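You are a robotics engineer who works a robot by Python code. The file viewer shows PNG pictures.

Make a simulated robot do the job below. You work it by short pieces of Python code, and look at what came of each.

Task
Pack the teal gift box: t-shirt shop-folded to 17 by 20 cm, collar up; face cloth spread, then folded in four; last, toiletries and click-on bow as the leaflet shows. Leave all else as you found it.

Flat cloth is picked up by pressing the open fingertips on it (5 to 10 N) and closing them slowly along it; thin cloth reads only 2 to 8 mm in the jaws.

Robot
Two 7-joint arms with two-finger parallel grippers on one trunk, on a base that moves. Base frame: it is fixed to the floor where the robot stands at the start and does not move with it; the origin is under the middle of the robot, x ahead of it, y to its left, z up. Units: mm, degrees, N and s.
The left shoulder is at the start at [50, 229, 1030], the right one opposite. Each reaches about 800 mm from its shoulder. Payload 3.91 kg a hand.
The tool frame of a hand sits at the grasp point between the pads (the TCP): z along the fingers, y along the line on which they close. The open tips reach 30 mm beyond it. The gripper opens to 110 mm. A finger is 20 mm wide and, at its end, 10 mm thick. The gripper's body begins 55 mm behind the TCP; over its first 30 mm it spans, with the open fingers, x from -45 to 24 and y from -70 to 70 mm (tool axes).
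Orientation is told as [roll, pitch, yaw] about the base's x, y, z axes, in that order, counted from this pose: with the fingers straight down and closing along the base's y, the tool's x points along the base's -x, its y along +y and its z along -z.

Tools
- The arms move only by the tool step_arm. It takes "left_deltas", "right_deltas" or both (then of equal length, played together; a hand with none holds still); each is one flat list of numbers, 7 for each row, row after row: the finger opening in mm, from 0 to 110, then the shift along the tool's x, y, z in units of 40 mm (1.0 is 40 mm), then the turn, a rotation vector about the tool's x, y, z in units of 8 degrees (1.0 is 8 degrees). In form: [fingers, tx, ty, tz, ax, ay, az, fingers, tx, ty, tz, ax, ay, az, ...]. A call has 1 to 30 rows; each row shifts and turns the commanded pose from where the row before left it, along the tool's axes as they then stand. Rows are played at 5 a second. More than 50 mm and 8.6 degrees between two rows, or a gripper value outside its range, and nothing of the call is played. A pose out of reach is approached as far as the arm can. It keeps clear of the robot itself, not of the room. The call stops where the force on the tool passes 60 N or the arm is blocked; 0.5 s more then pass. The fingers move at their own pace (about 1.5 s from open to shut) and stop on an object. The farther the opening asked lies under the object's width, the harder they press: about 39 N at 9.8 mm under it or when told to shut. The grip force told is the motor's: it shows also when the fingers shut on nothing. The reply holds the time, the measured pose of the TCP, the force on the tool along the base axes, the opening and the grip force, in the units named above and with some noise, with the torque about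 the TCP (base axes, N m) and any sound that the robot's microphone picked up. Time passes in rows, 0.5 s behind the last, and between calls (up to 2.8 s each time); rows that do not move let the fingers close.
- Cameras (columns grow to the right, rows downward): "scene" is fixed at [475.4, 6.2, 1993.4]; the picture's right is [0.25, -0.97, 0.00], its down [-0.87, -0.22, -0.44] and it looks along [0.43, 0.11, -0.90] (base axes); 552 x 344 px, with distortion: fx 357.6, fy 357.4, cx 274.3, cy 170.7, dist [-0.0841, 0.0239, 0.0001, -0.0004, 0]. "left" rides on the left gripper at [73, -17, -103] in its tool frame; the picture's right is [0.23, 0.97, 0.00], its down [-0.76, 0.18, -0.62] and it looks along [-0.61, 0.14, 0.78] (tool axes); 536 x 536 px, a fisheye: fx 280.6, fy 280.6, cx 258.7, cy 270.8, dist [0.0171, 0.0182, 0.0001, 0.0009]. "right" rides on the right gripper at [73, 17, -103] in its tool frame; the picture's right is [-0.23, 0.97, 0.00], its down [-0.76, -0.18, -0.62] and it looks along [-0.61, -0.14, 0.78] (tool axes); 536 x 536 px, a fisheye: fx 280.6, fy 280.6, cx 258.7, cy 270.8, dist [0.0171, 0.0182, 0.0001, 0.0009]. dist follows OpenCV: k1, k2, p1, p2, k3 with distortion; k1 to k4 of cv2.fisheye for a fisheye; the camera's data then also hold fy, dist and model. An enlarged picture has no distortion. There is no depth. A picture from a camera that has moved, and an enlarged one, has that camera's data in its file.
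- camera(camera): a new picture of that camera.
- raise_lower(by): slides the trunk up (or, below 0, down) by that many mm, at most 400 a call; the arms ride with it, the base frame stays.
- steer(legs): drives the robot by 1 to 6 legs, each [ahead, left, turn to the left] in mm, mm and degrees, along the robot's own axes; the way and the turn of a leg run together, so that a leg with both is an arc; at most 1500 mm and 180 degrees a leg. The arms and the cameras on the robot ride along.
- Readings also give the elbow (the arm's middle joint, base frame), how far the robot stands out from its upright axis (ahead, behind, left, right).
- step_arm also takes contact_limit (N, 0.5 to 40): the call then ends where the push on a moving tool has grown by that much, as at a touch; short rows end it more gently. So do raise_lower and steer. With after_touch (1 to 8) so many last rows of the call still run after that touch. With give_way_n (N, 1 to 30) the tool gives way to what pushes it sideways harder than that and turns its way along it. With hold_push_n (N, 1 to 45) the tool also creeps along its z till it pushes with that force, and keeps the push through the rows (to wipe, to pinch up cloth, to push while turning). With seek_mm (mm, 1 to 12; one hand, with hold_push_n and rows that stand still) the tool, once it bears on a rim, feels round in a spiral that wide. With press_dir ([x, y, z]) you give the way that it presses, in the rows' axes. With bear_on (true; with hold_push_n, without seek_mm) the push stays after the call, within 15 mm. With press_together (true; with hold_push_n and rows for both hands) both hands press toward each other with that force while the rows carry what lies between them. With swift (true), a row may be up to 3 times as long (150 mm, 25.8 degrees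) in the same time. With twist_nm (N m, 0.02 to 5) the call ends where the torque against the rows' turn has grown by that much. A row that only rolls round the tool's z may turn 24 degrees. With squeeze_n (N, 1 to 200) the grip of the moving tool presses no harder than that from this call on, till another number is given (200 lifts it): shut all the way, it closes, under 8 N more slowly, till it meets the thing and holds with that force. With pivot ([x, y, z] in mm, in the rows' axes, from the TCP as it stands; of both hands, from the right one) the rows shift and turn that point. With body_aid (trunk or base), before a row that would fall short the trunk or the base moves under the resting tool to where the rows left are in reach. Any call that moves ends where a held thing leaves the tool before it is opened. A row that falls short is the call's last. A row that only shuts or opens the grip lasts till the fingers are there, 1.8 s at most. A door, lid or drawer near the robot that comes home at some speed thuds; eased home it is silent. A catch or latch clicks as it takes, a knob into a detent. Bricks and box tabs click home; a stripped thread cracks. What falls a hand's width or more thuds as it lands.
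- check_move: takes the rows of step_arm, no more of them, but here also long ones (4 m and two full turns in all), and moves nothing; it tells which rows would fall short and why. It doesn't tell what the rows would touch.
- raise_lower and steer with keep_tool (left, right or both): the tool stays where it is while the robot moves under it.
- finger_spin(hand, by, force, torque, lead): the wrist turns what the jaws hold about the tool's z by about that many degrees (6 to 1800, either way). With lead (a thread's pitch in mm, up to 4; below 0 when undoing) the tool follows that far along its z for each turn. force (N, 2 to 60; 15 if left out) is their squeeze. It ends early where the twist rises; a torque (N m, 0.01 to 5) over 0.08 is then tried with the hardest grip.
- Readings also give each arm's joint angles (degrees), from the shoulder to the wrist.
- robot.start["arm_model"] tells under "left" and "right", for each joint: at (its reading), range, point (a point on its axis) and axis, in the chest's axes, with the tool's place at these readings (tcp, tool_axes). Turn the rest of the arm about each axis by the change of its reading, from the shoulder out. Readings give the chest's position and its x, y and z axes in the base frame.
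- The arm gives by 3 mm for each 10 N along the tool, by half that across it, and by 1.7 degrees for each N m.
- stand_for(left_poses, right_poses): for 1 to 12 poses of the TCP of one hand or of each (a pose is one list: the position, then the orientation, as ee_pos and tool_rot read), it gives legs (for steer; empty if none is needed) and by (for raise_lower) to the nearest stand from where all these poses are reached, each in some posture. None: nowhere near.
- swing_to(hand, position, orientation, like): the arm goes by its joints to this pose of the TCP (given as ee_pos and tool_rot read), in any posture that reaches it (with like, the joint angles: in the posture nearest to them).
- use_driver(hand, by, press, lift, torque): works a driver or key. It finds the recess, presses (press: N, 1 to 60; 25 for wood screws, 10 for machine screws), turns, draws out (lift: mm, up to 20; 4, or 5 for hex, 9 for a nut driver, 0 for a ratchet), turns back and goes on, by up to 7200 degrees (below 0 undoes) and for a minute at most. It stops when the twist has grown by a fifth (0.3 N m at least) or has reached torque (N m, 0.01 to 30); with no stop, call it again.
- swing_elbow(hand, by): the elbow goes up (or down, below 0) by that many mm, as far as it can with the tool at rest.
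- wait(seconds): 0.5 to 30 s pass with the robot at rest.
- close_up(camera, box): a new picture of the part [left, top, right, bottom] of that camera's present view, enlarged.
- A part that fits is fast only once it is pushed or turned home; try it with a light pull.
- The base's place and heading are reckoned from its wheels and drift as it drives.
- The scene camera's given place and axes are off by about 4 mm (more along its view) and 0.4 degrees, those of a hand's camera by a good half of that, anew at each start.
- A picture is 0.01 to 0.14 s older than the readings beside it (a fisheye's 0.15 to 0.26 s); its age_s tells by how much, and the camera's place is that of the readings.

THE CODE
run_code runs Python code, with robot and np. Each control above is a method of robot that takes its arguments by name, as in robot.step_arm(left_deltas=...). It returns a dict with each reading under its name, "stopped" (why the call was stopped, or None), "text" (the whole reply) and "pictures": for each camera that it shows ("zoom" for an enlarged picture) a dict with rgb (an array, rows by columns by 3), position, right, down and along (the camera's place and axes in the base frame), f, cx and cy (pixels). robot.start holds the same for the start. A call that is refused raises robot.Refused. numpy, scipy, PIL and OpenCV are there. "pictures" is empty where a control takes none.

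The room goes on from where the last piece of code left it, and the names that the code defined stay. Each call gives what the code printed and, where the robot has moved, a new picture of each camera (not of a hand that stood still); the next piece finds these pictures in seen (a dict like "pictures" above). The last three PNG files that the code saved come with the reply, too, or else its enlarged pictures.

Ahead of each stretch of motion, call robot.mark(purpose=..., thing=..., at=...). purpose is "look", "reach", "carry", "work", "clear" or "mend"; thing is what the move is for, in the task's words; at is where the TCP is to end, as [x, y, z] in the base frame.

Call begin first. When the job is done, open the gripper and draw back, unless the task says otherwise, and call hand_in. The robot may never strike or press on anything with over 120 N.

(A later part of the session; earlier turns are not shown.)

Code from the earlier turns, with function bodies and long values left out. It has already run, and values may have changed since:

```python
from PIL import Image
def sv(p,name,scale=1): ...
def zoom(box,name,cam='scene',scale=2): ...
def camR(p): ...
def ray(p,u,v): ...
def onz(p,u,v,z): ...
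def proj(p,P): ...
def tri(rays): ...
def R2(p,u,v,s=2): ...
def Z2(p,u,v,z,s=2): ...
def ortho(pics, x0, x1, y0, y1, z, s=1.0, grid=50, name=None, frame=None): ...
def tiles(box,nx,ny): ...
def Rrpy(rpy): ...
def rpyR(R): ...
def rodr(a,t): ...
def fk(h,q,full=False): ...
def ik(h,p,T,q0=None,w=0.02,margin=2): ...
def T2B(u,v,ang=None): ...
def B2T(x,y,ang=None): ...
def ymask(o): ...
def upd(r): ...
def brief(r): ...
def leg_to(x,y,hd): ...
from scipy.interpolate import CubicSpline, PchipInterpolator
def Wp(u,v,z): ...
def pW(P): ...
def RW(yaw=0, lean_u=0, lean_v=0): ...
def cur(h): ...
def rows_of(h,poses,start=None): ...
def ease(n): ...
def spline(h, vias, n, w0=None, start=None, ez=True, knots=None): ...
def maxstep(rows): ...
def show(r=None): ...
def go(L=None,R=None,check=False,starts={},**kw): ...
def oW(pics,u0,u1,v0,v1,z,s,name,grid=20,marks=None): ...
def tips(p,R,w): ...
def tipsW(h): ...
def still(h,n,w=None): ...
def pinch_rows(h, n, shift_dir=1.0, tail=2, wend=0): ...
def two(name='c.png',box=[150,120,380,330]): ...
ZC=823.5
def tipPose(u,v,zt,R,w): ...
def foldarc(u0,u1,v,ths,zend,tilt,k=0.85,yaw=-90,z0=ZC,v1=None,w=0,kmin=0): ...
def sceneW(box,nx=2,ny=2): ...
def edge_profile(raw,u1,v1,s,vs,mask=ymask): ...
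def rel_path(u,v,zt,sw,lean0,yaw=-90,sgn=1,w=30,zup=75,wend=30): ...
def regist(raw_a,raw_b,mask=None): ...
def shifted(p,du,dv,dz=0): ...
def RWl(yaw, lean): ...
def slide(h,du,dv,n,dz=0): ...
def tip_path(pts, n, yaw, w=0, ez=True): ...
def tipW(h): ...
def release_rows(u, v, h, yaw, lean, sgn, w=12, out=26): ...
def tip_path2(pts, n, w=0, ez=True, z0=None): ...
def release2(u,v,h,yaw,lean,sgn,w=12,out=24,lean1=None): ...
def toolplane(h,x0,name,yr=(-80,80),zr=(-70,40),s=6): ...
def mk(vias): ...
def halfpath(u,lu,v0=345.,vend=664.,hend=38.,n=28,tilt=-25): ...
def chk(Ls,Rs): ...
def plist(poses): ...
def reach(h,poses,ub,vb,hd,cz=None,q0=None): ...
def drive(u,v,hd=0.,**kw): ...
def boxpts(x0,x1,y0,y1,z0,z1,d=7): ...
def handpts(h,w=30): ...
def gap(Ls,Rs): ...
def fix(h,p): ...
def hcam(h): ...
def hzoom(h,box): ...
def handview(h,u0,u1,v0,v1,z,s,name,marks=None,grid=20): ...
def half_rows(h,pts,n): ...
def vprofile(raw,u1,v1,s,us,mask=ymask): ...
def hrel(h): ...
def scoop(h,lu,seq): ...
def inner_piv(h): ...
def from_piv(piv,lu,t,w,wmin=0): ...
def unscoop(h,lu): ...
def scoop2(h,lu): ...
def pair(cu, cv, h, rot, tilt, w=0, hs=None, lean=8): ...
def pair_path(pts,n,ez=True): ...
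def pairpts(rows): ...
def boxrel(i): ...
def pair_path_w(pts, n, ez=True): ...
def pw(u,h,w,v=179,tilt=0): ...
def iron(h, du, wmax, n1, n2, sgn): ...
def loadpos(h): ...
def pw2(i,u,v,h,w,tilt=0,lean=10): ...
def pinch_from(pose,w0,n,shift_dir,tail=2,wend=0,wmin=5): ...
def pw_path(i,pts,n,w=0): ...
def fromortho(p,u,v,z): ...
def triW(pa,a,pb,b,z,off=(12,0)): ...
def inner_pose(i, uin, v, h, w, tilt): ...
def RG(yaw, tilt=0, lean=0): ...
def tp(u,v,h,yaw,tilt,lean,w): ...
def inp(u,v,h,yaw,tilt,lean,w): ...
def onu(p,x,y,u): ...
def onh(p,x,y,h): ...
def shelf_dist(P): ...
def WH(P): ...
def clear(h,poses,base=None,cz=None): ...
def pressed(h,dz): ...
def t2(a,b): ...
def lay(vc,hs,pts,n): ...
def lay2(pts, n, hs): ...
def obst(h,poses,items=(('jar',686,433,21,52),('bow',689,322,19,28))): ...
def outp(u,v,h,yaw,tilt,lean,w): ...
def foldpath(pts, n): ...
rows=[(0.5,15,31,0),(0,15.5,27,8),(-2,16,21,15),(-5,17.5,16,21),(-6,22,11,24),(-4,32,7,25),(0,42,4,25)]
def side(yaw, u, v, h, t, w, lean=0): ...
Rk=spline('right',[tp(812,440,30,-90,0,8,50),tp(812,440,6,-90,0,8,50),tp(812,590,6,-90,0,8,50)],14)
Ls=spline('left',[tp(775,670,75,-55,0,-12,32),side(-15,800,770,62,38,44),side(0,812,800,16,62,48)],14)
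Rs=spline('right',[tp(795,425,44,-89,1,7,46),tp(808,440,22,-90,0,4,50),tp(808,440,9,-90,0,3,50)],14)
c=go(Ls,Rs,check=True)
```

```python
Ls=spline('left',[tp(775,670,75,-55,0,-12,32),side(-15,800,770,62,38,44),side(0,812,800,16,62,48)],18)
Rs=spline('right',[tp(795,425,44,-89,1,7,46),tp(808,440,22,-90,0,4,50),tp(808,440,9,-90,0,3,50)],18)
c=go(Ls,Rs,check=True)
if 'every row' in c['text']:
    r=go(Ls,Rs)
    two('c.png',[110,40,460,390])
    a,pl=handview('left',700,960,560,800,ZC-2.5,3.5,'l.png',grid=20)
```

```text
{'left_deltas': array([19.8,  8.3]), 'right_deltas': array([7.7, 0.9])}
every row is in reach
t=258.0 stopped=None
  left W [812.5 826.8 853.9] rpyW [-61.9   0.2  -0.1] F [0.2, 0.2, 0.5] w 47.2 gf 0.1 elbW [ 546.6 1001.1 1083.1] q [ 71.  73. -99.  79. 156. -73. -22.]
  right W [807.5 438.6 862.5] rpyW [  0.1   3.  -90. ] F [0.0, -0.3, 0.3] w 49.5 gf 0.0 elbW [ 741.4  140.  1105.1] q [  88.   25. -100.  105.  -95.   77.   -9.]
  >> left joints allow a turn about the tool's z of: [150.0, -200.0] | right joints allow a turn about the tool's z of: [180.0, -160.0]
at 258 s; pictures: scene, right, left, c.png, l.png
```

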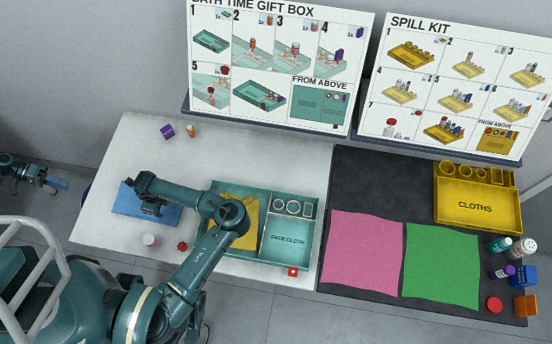

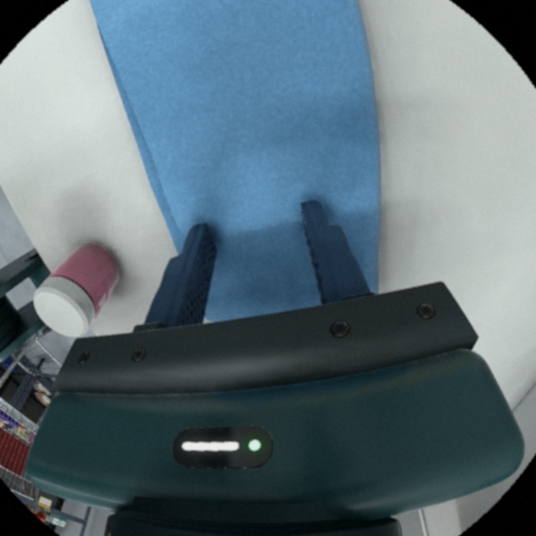

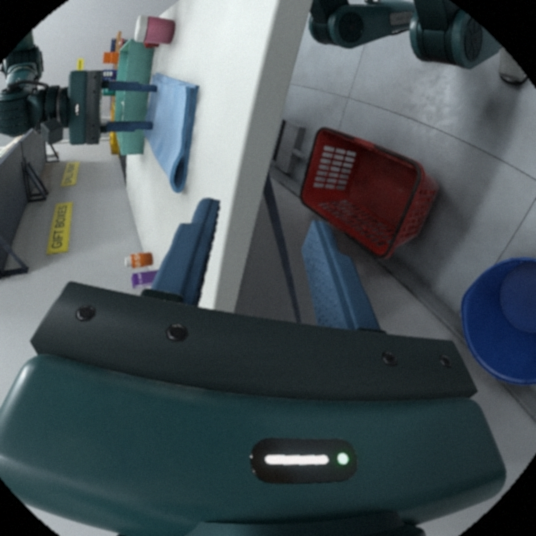

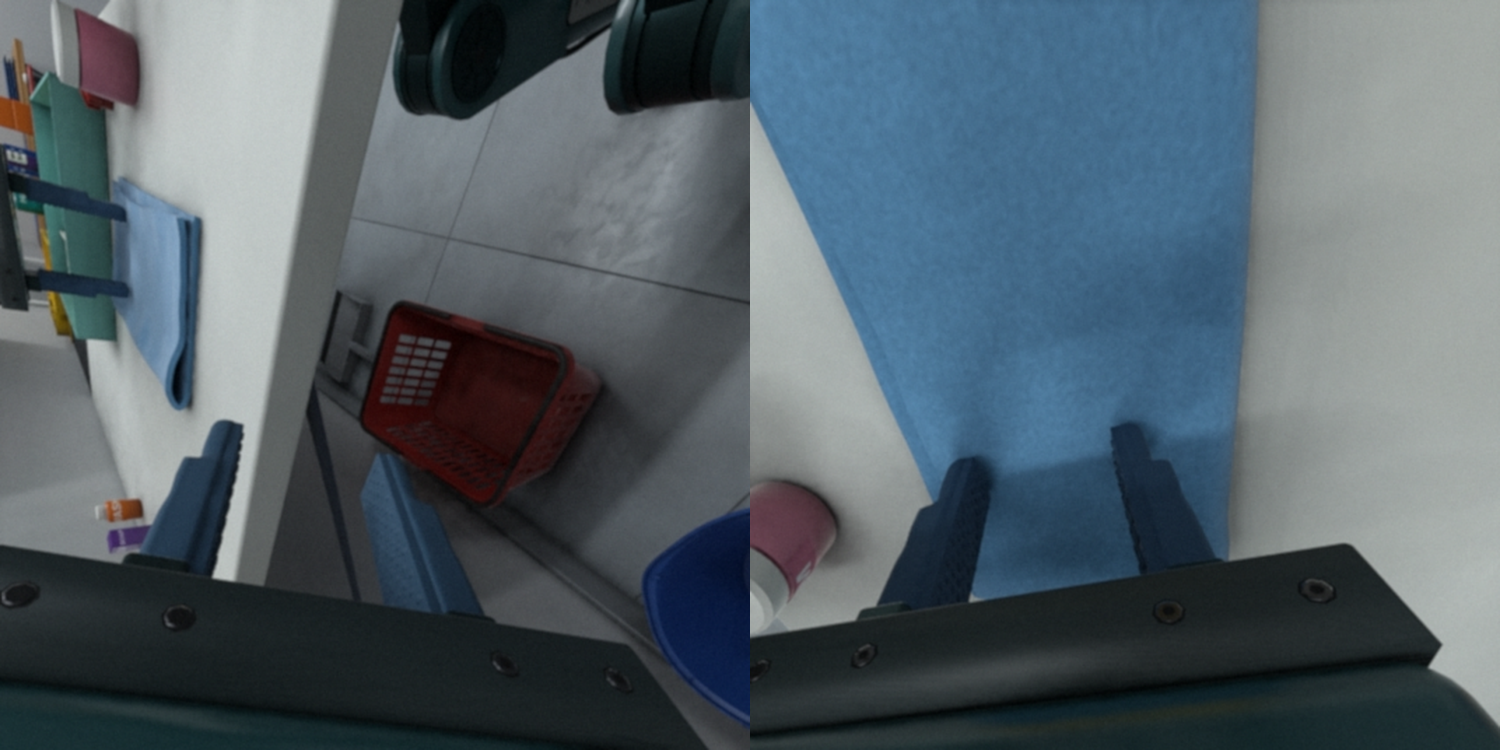

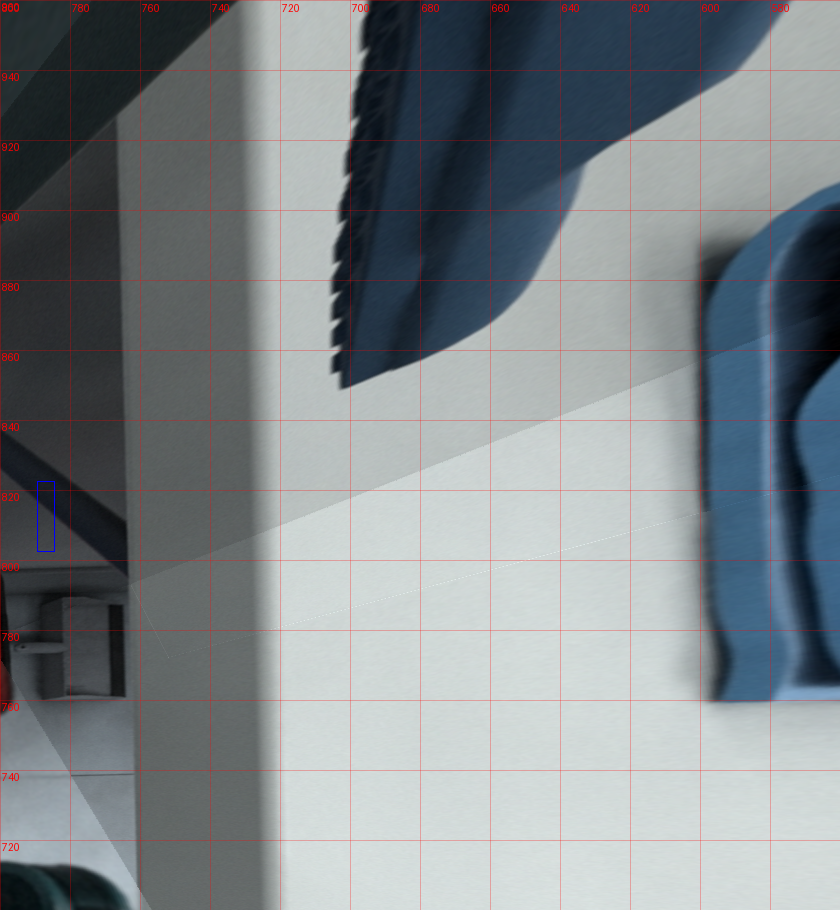

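```python
robot.mark(purpose='work',thing='face cloth, slid to the table edge',at=[float(x) for x in Wp(808,588,ZC+35)])
Rs=[tp(808,440,7,-90,0,3,50)]*3+[tp(808,440+149*x,7,-90+1.0*x,0,3,50) for x in ease(10)]
c=go(None,Rs,check=True)
r=go(None,Rs,hold_push_n=5)
print(tipW('right'))
two('c.png',[110,60,380,330])
T=tiles([50,135,175,255],2,2); oW(T,700,960,480,840,ZC+3,3,'s.png');
```

```text
{'right_deltas': array([19.5,  0.1])}
every row is in reach
t=261.0 stopped=None
  left W [812.3 826.7 854.1] rpyW [-61.7   0.1  -0.2] F [0.4, 0.2, 0.3] w 47.2 gf 0.1 elbW [ 546.6 1001.1 1083.1] q [ 71.  73. -99.  79. 156. -73. -22.]
  right W [808.1 587.3 859.1] rpyW [ -0.    2.8 -89.2] F [0.0, -1.3, 2.6] w 49.5 gf 0.0 elbW [ 759.6  284.1 1092.1] q [ 85.  -2. -98.  81. -94.  79.  -6.]
  >> right joints allow a turn about the tool's z of: [180.0, -160.0]
[808.1 588.8   5.6]
at 261 s; pictures: scene, right, c.png, s.png
```

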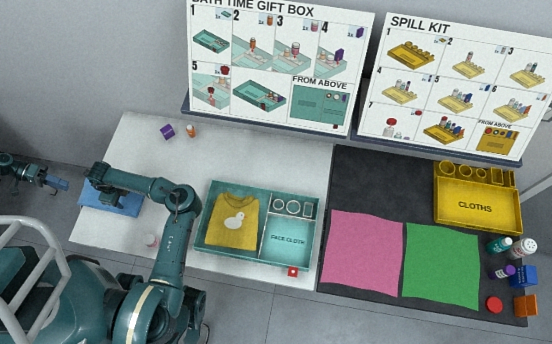

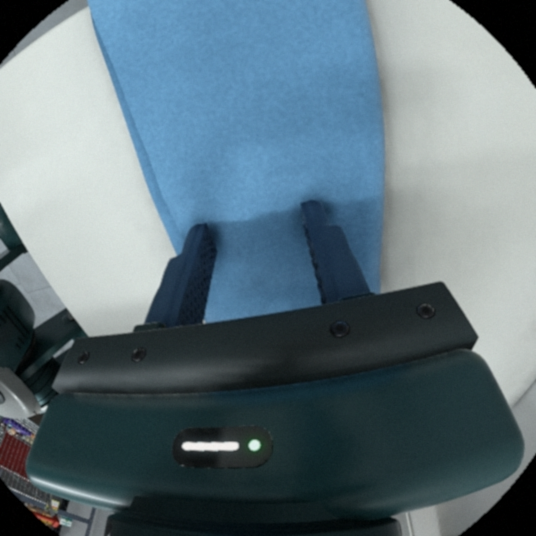

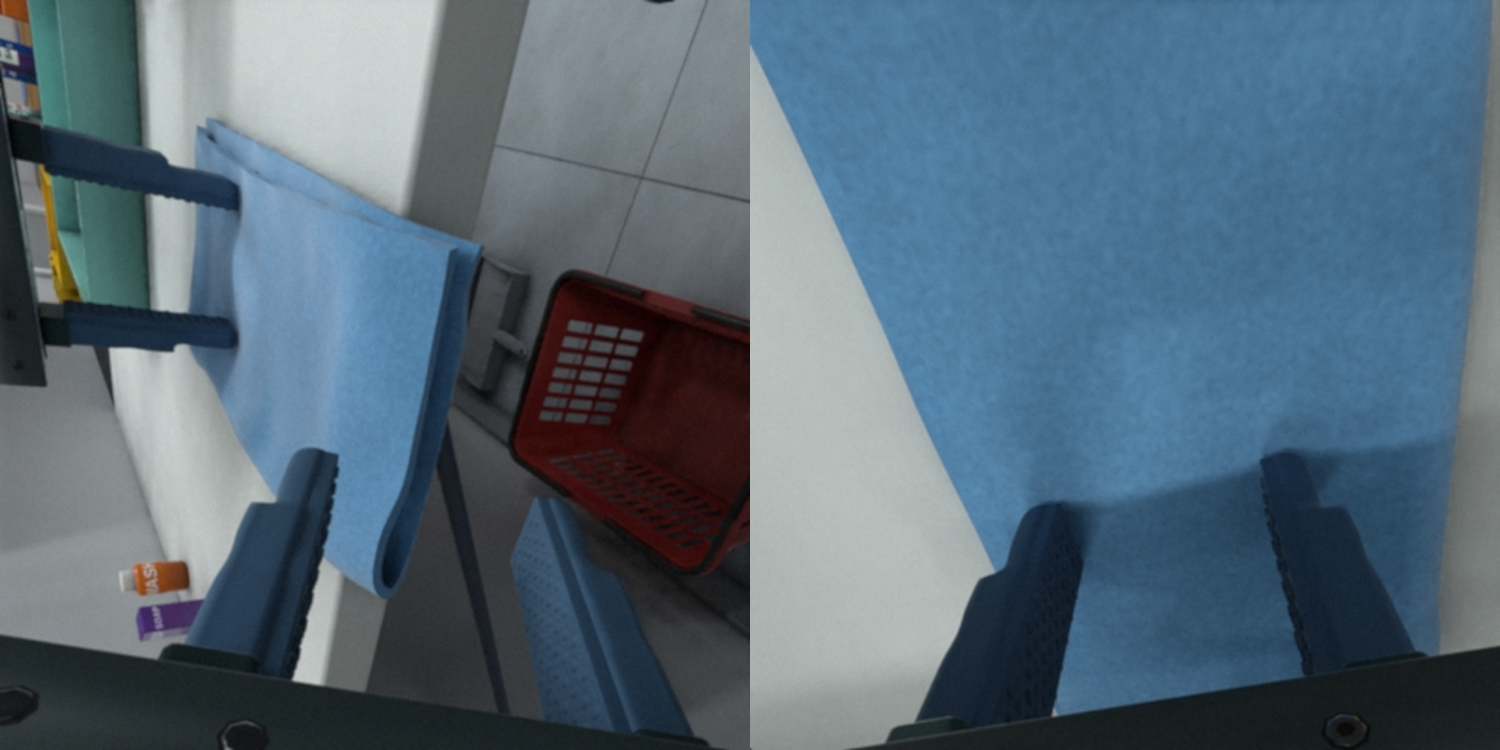

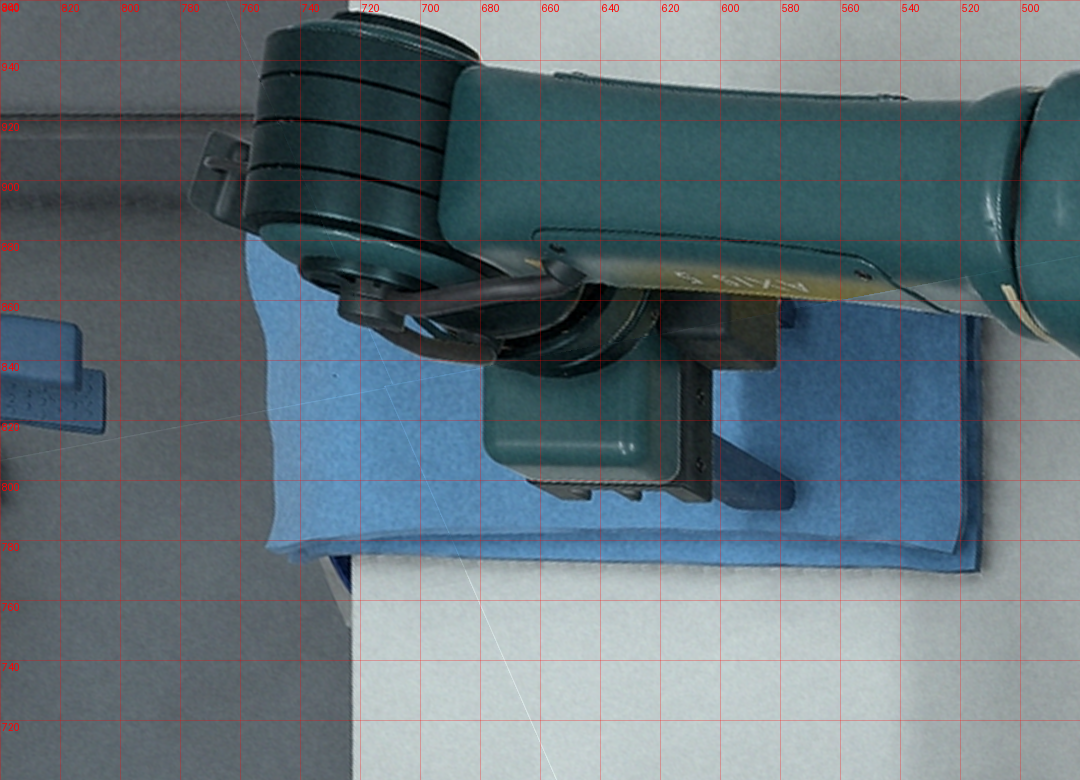

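```python
def onv(p,x,y,v):
    o,d=ray(p,x,y); n=Wp(0,1,0); return pW(o+d*(v-o@n)/(d@n))-[0,0,ZC]
zl=hzoom('left',[110,60,380,330]); k=zl['rgb'].shape[1]/750
for nm,x,y in(('top near',452,249),('bottom near',481,244),('top mid',428,400),('bottom mid',456,400),('loop',388,596)):
    print(nm,[onv(zl,x*k,y*k,v).round(1) for v in (755,763)])
for x,y in((440,20),(412,200),(337,600)): print('table edge',onh(zl,x*k,y*k,-2.5),onh(zl,x*k,y*k,0),onv(zl,x*k,y*k,732))
for x,y in((526,20),(487,200)): print('table under edge',onv(zl,x*k,y*k,732))
print('right finger tips',onv(zl,238*k,197*k,599),onv(zl,237*k,332*k,599))
print('near right corner',onv(zl,209*k,119*k,517),onh(zl,209*k,119*k,1.5))
# fingertips seen by the scene camera
p,R=cur('left'); 
for s in(-1,1):
    P=p+R[:,2]*30+R[:,1]*s*(47.2/2+1); o=np.array(T[0]['position']); d=P-o; print(pW(P)-[0,0,ZC],pW(o+d*(ZC+3-o[2])/d[2]))
```

```text
top near [array([761.4, 755. ,  -1.1]), array([760.3, 763. ,   4.1])]
bottom near [array([758.9, 755. ,  -9.8]), array([758. , 763. ,  -4.3])]
top mid [array([802.9, 755. ,  -5. ]), array([799.7, 763. ,   0.3])]
bottom mid [array([802.5, 755. , -15.6]), array([799.3, 763. ,  -9.7])]
loop [array([883.6, 755. ,  -8.6]), array([876.2, 763. ,  -3.1])]
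table edge [716.2 722.5  -2.5] [716.9 727.2   0. ] [717.5 732.    2.6]
table edge [755.  725.4  -2.5] [754.7 730.    0. ] [754.5 732.    1.1]
table edge [909.2 725.   -2.5] [905.  729.6   0. ] [902.8 732.    1.3]
table under edge [711.1 732.  -22. ]
table under edge [750.1 732.  -24. ]
right finger tips [778.2 599.   13.9] [834.9 599.   12.2]
near right corner [757.1 517.    7.7] [758.2 489.8   1.5]
[812.2 788.6  38. ] [822.6 813.7 826.5]
[812.2 811.9  -5.3] [809.8 806.  826.5]
at 261 s; pictures: 776_zoom.png
```

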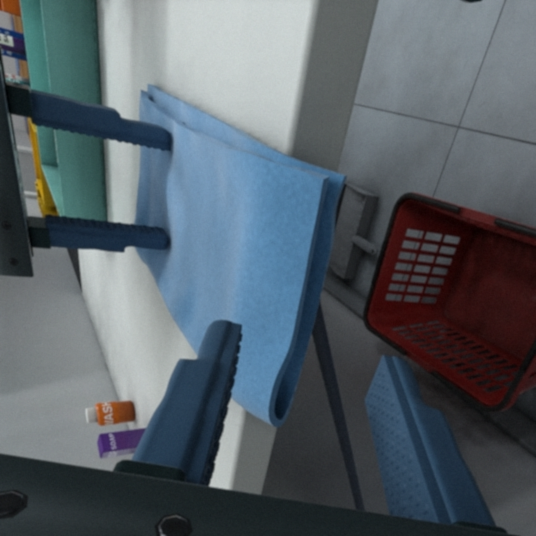

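```python
robot.mark(purpose='reach',thing='overhanging end of the face cloth',at=[float(x) for x in Wp(815,760,ZC+18)])
def low(u,v,h,t,w):
    # inner face of the lower (+y, yaw 0) finger's tip at (u,v,h)
    p,R,_=side(0,u,v,h,t,w); return (p-R[:,1]*max(w,6)/2,R,w)
Ls=spline('left',[low(815,775,-24,63,52),low(815,736,-30,63,52)],7)
c=go(Ls,check=True)
print(gap(Ls,still('right',7)))
if 'every row' in c['text']:
    r=go(Ls)
    z=robot.close_up(camera='left',box=[150,100,380,330])['pictures']['zoom']['rgb']; sv(np.array(Image.fromarray(z).resize((900,900),Image.LANCZOS)),'c.png')
    toolplane('left',0,'t.png',yr=(-60,60),zr=(-40,70),s=7)
```

```text
{'left_deltas': array([14.7,  0.5])}
every row is in reach
[133. 129. 125. 119. 114. 104.  98.]
t=263.0 stopped=None
  left W [815.1 750.6 830.6] rpyW [-63.   -0.1  -0.1] F [0.5, 0.2, -0.2] w 51.2 gf 0.1 elbW [ 560.4  992.3 1059.1] q [ 62.  69. -91.  87. 153. -61. -18.]
  right W [808.  587.3 859. ] rpyW [  0.1   2.9 -89.3] F [0.3, -1.0, 2.9] w 49.5 gf 0.0 elbW [ 759.6  284.1 1092.1] q [ 85.  -2. -98.  81. -94.  79.  -6.]
  >> left joints allow a turn about the tool's z of: [160.0, -190.0]
at 263 s; pictures: scene, left, c.png, t.png
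```

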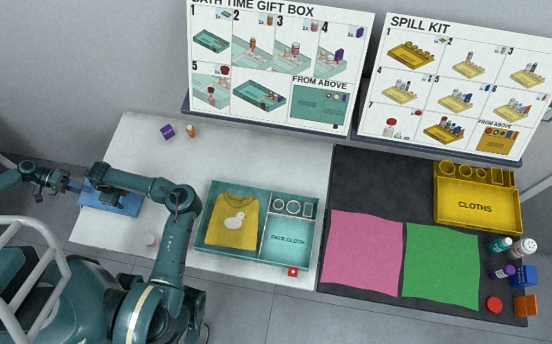

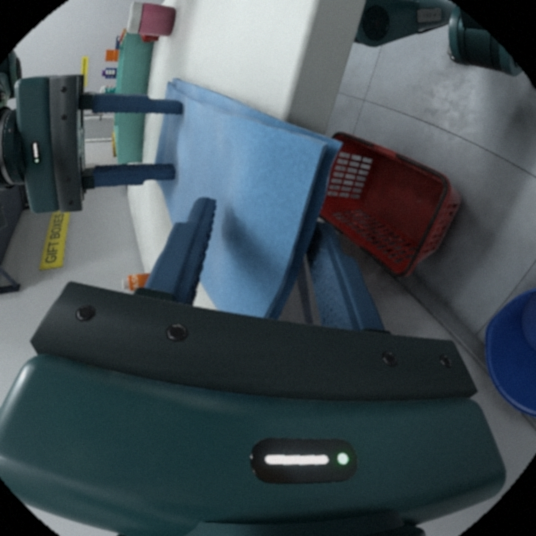

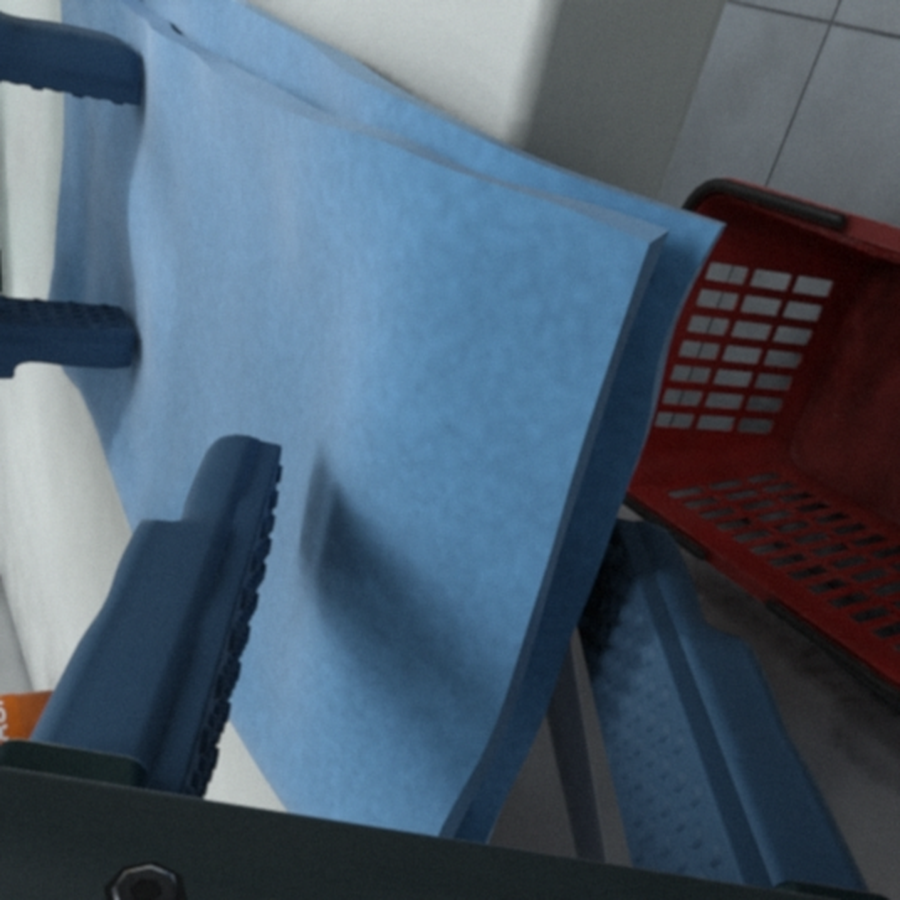

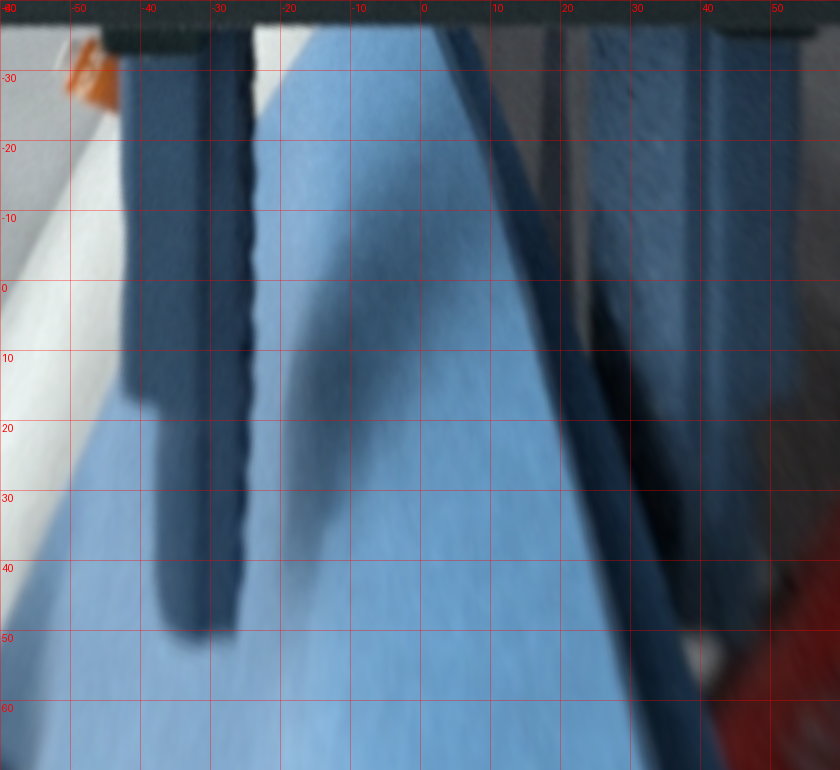

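```python
Ls=[low(815,736,h,63,w) for h,w in((-25,47),(-17,39),(-9,30),(-2,22),(1,14),(2,7),(2,0),(2,0),(2,0))]
r=go(Ls)
print(tipW('left'))
z=robot.close_up(camera='left',box=[150,100,380,330])['pictures']['zoom']['rgb']; sv(np.array(Image.fromarray(z).resize((900,900),Image.LANCZOS)),'c.png')
T=tiles([50,135,175,255],2,2); oW(T,700,960,480,840,ZC+3,3,'s.png');
```

```text
t=265.2 stopped=None
  left W [815.5 760.5 841.7] rpyW [-63.3   0.3  -0.2] F [0.9, -1.7, 0.8] w 7.9 gf 29.3 elbW [ 556.3  994.5 1063.2] q [ 62.  70. -90.  87. 153. -64. -18.]
  right W [808.  587.9 859. ] rpyW [  0.1   3.  -89.1] F [0.3, 0.3, 3.1] w 49.5 gf 0.0 elbW [ 758.4  284.2 1092. ] q [ 85.  -2. -98.  81. -94.  79.  -6.]
  >> left joints allow a turn about the tool's z of: [160.0, -190.0]
[815.3 733.7   4.7]
at 265 s; pictures: scene, left, c.png, s.png
```

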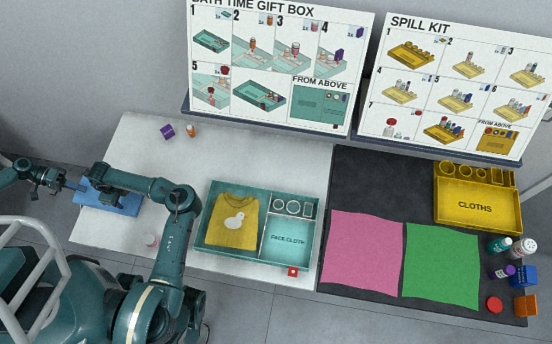

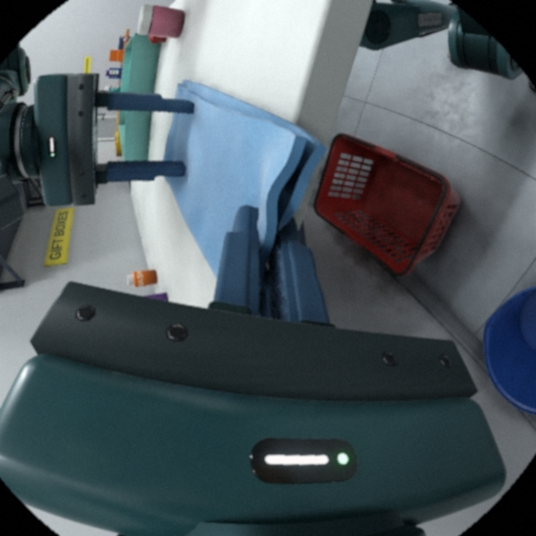

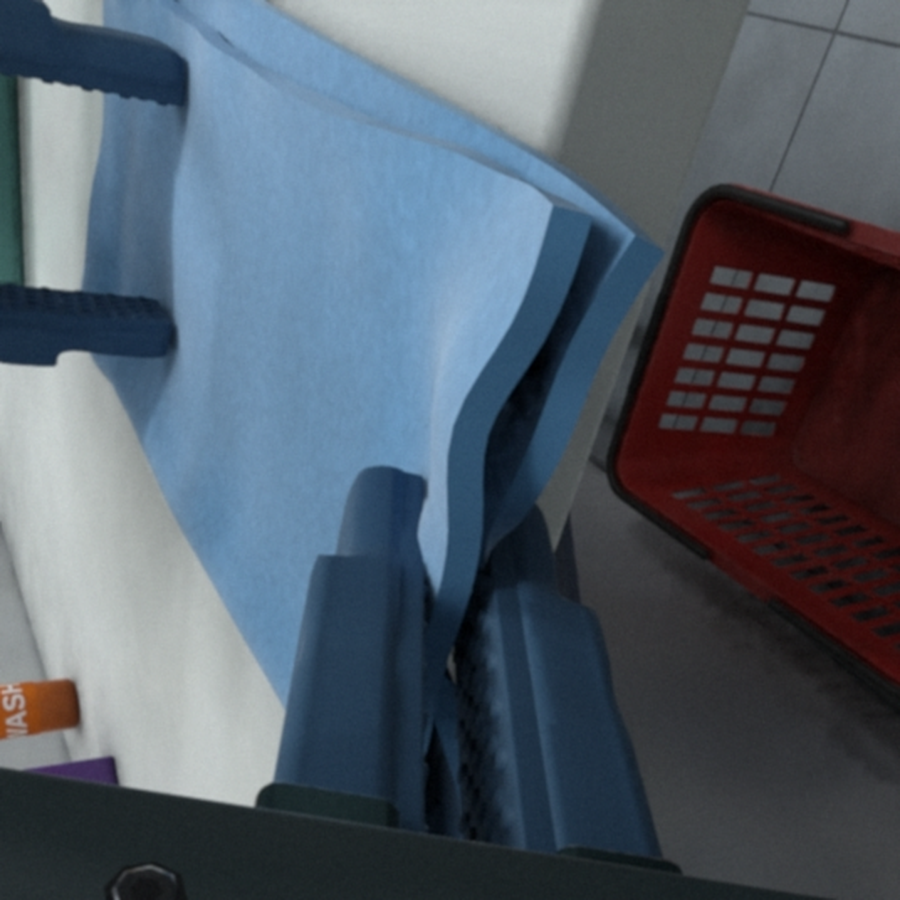

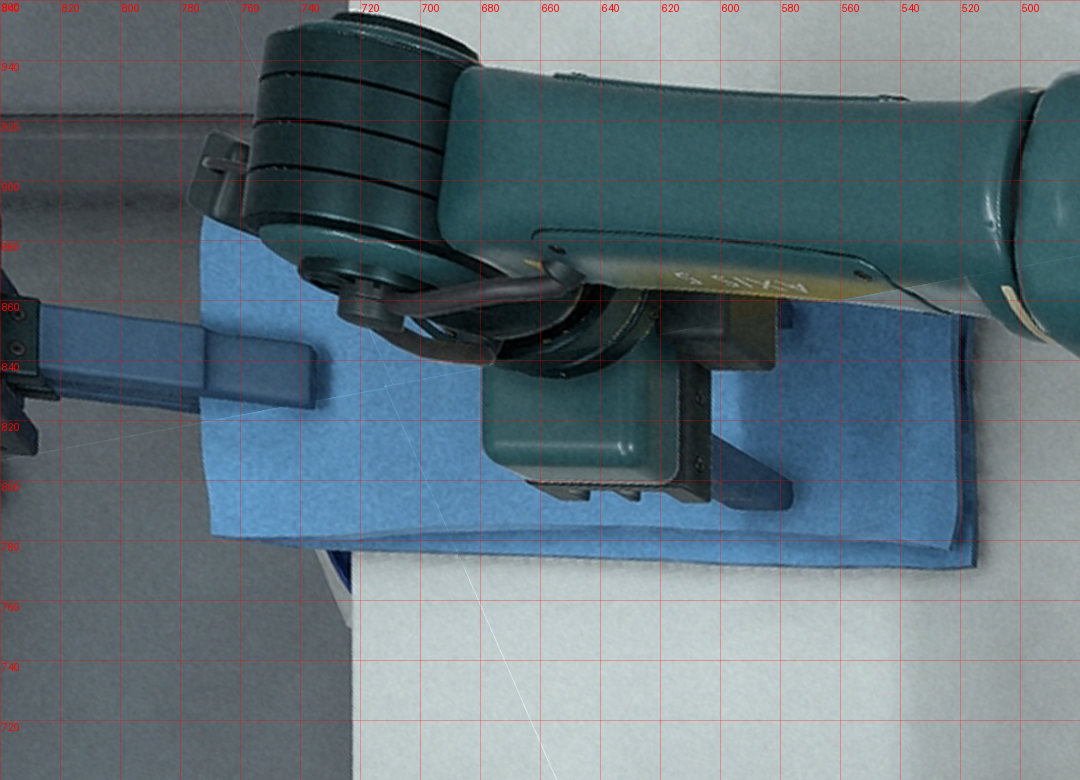

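```python
robot.mark(purpose='work',thing='face cloth, second fold',at=[float(x) for x in Wp(813,535,ZC+42)])
def sidepath(pts,n):
    pts=np.array(pts,float); d=np.maximum(np.linalg.norm(np.diff(pts[:,:3],axis=0),axis=1),2.0*np.abs(np.diff(pts[:,3]))); k=np.r_[0,np.cumsum(d)]; k/=k[-1]
    q=CubicSpline(k,pts,bc_type='natural')(np.clip(ease(n),0,1))
    return [side(0,a[0],a[1],a[2],a[3],0) for a in q]
Ls=still('left',4,0)+sidepath([[815.3,733.7,4.7,63.3],[815,727,22,50],[815,703,50,32],[814.5,672,83,16],[814,636,106,0],[813.5,604,86,-16],[813,574,54,-30]],24)
Rs=spline('right',[tp(808,585,35,-89,0,3,50),tp(805,480,80,-90,0,5,40),tp(790,300,125,-90,0,3,30),tp(770,150,140,-90,0,0,30)],18); Rs+=[Rs[-1]]*(len(Ls)-len(Rs))
print(gap(Ls,Rs),clear('right',Rs)[0],min(clear('right',Rs)[1])); c=go(Ls,Rs,check=True)
if 'every row' in c['text'] and gap(Ls,Rs).min()>30:
    r=go(Ls,Rs); print(tipW('left'))
    a,pl=handview('left',730,900,480,680,ZC+3,5,'l.png',grid=10)
    z=robot.close_up(camera='left',box=[130,60,430,360])['pictures']['zoom']['rgb']; sv(np.array(Image.fromarray(z).resize((900,900),Image.LANCZOS)),'c.png')
    T=tiles([70,145,175,245],2,2); oW(T,720,940,460,720,ZC+3,4,'s.png');
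```

```text
[109. 119. 135. 161. 188. 217. 240. 261. 279. 295. 309. 321. 331. 341.
 347. 349. 346. 335. 311. 290. 263. 239. 218. 201. 187. 175. 166. 160.] 0.0 136
{'left_deltas': array([16.2,  5.3]), 'right_deltas': array([36.2,  0.6])}
every row is in reach
t=271.2 stopped=None
  left W [814.2 560.1 902.6] rpyW [29.8  0.   0.6] F [0.9, 0.3, 0.1] w 6.3 gf 22.8 elbW [ 754.   744.4 1162. ] q [  99.   10. -110.   94.   94. -101.   82.]
  right W [771.8 149.1 991.7] rpyW [ -0.2   0.3 -89.8] F [0.1, -0.6, 0.0] w 30.4 gf 0.1 elbW [ 546.2  -44.6 1134.2] q [ 98.  76. -86. 119. -83.  99. -46.]
  >> left joints allow a turn about the tool's z of: [250.0, -90.0] | right joints allow a turn about the tool's z of: [210.0, -120.0]
[814.1 575.   53.1]
at 271 s; pictures: scene, right, left, l.png, c.png, s.png
```

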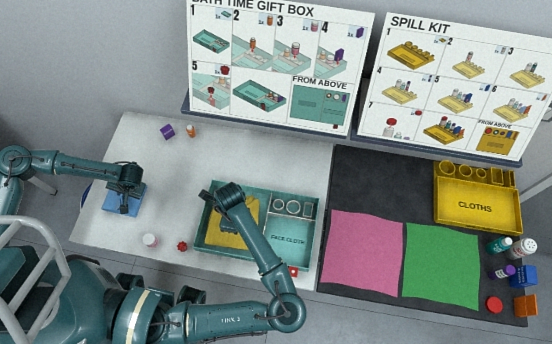

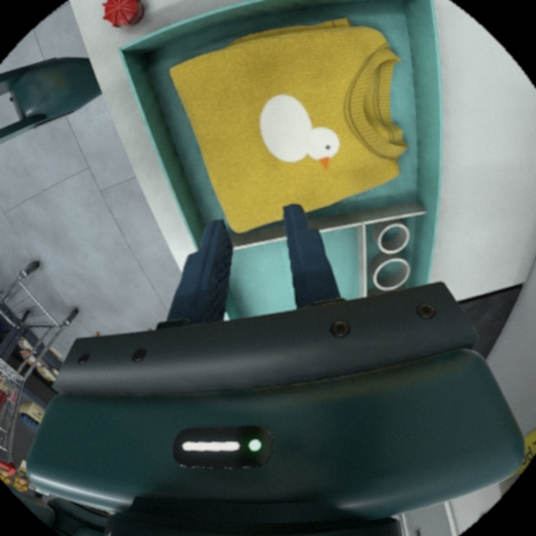

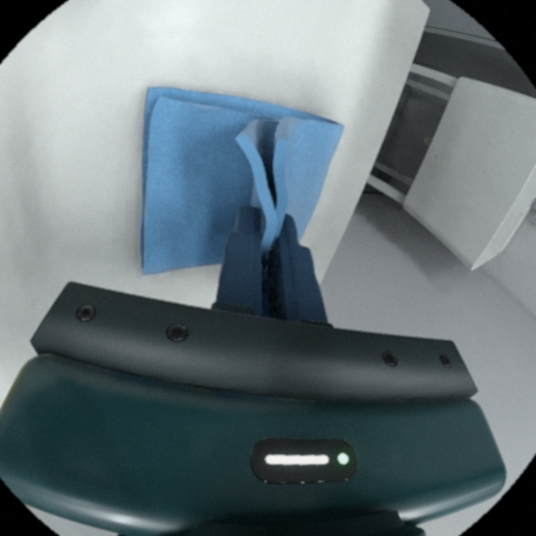

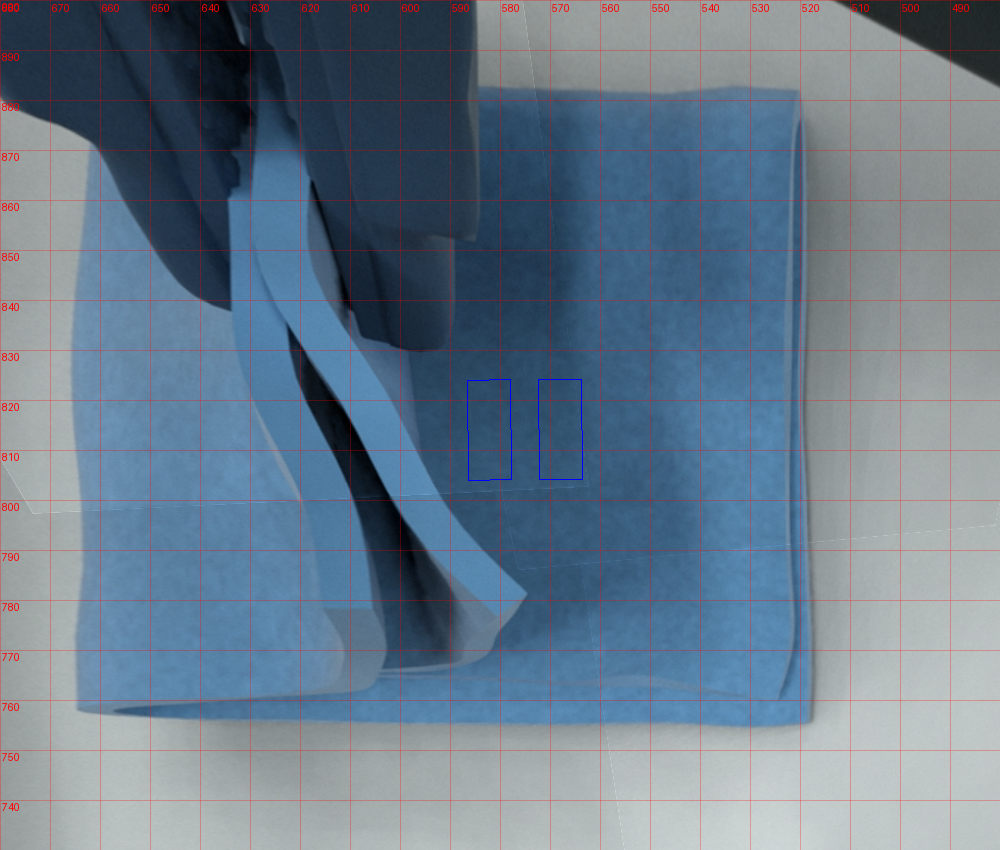

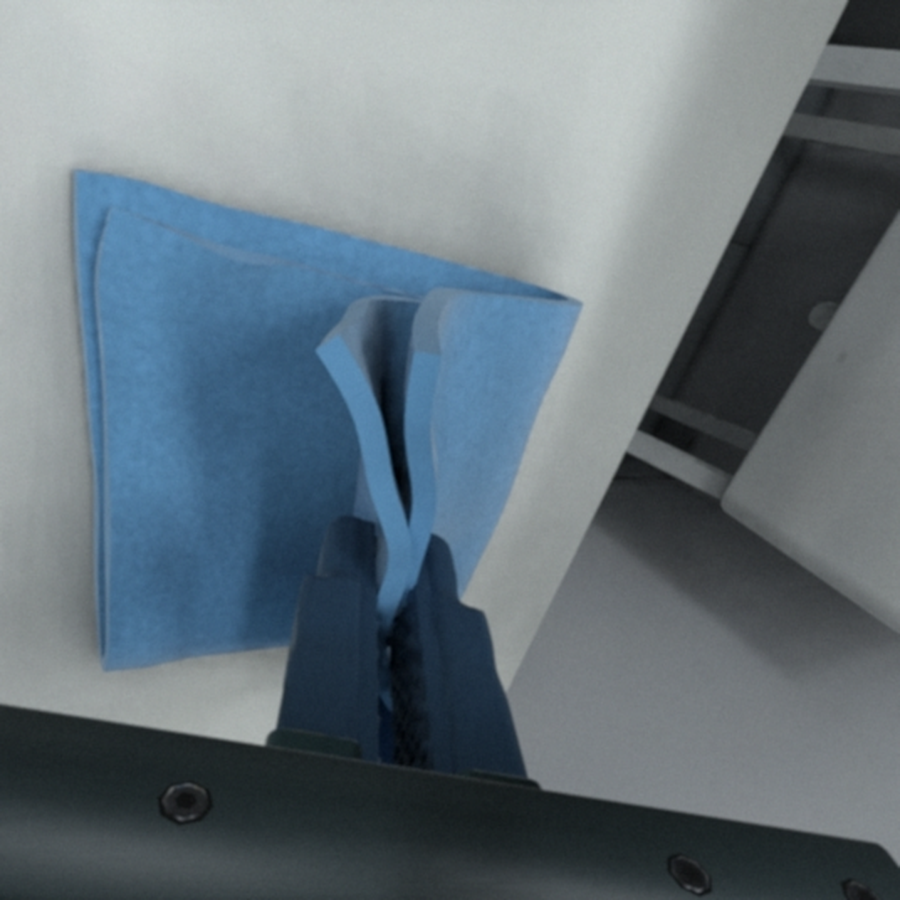

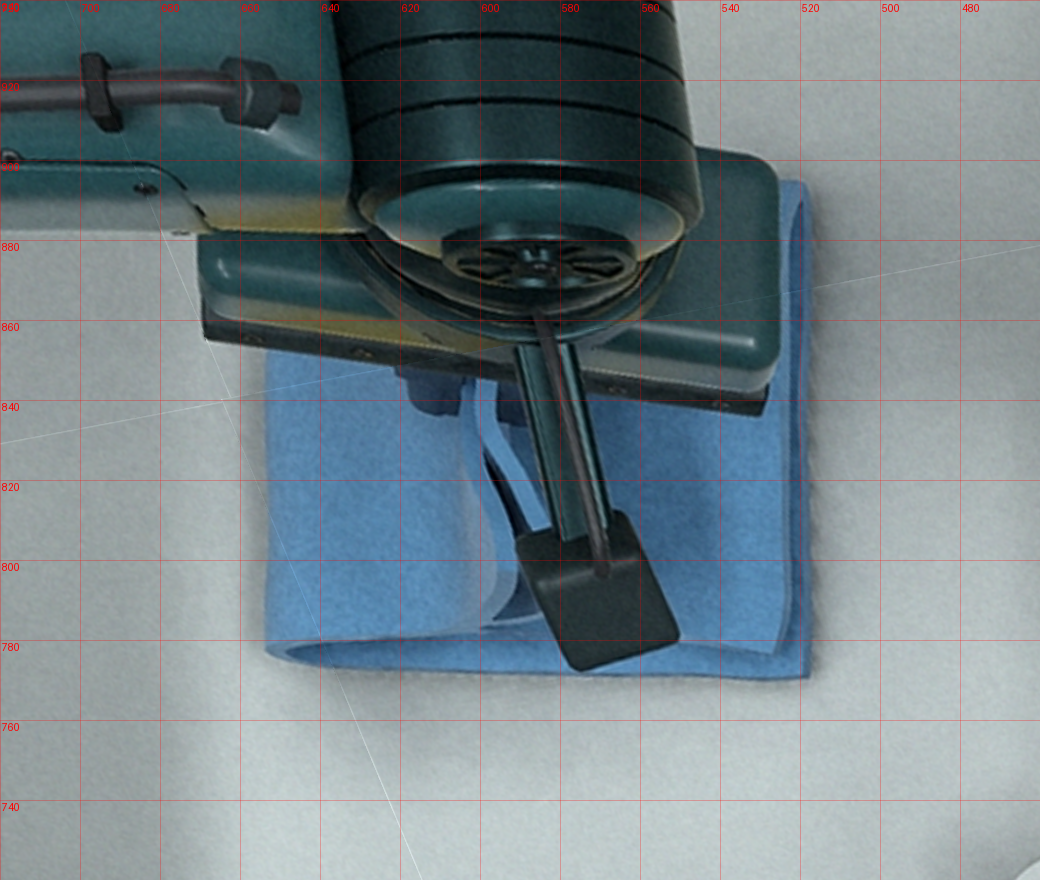

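```python
Ls=spline('left',[side(0,813.3,558,42,-39,0),side(0,813,544,23,-48,0)],7)
print(gap(Ls,still('right',7)),obst('left',Ls)); c=go(Ls,check=True)
if 'every row' in c['text']:
    r=go(Ls); print(tipW('left'))
    a,pl=handview('left',730,900,480,680,ZC+6,5,'l.png',grid=10)
    z=robot.close_up(camera='left',box=[130,60,430,360])['pictures']['zoom']['rgb']; sv(np.array(Image.fromarray(z).resize((900,900),Image.LANCZOS)),'c.png')
    T=tiles([70,145,175,245],2,2); oW(T,720,940,460,720,ZC+6,4,'s.png');
```

```text
[155. 144. 131. 121. 114. 111. 109.] {'jar': np.float64(36.6), 'bow': np.float64(98.3)}
{'left_deltas': array([9.9, 3.4])}
every row is in reach
t=273.1 stopped=None
  left W [812.5 521.4 867. ] rpyW [48.2 -0.4 -0.2] F [0.2, 0.6, 0.1] w 6.3 gf 23.1 elbW [ 748.9  635.7 1138. ] q [  96.  -11. -122.   76.   97. -108.   82.]
  right W [771.8 149.3 992.2] rpyW [ -0.2   0.3 -89.8] F [-0.2, -0.6, 0.3] w 30.4 gf 0.1 elbW [ 546.3  -43.9 1132.9] q [ 98.  76. -86. 119. -82.  99. -46.]
  >> left joints allow a turn about the tool's z of: [250.0, -90.0]
[812.7 543.8  23.5]
at 273 s; pictures: scene, left, l.png, c.png, s.png
```

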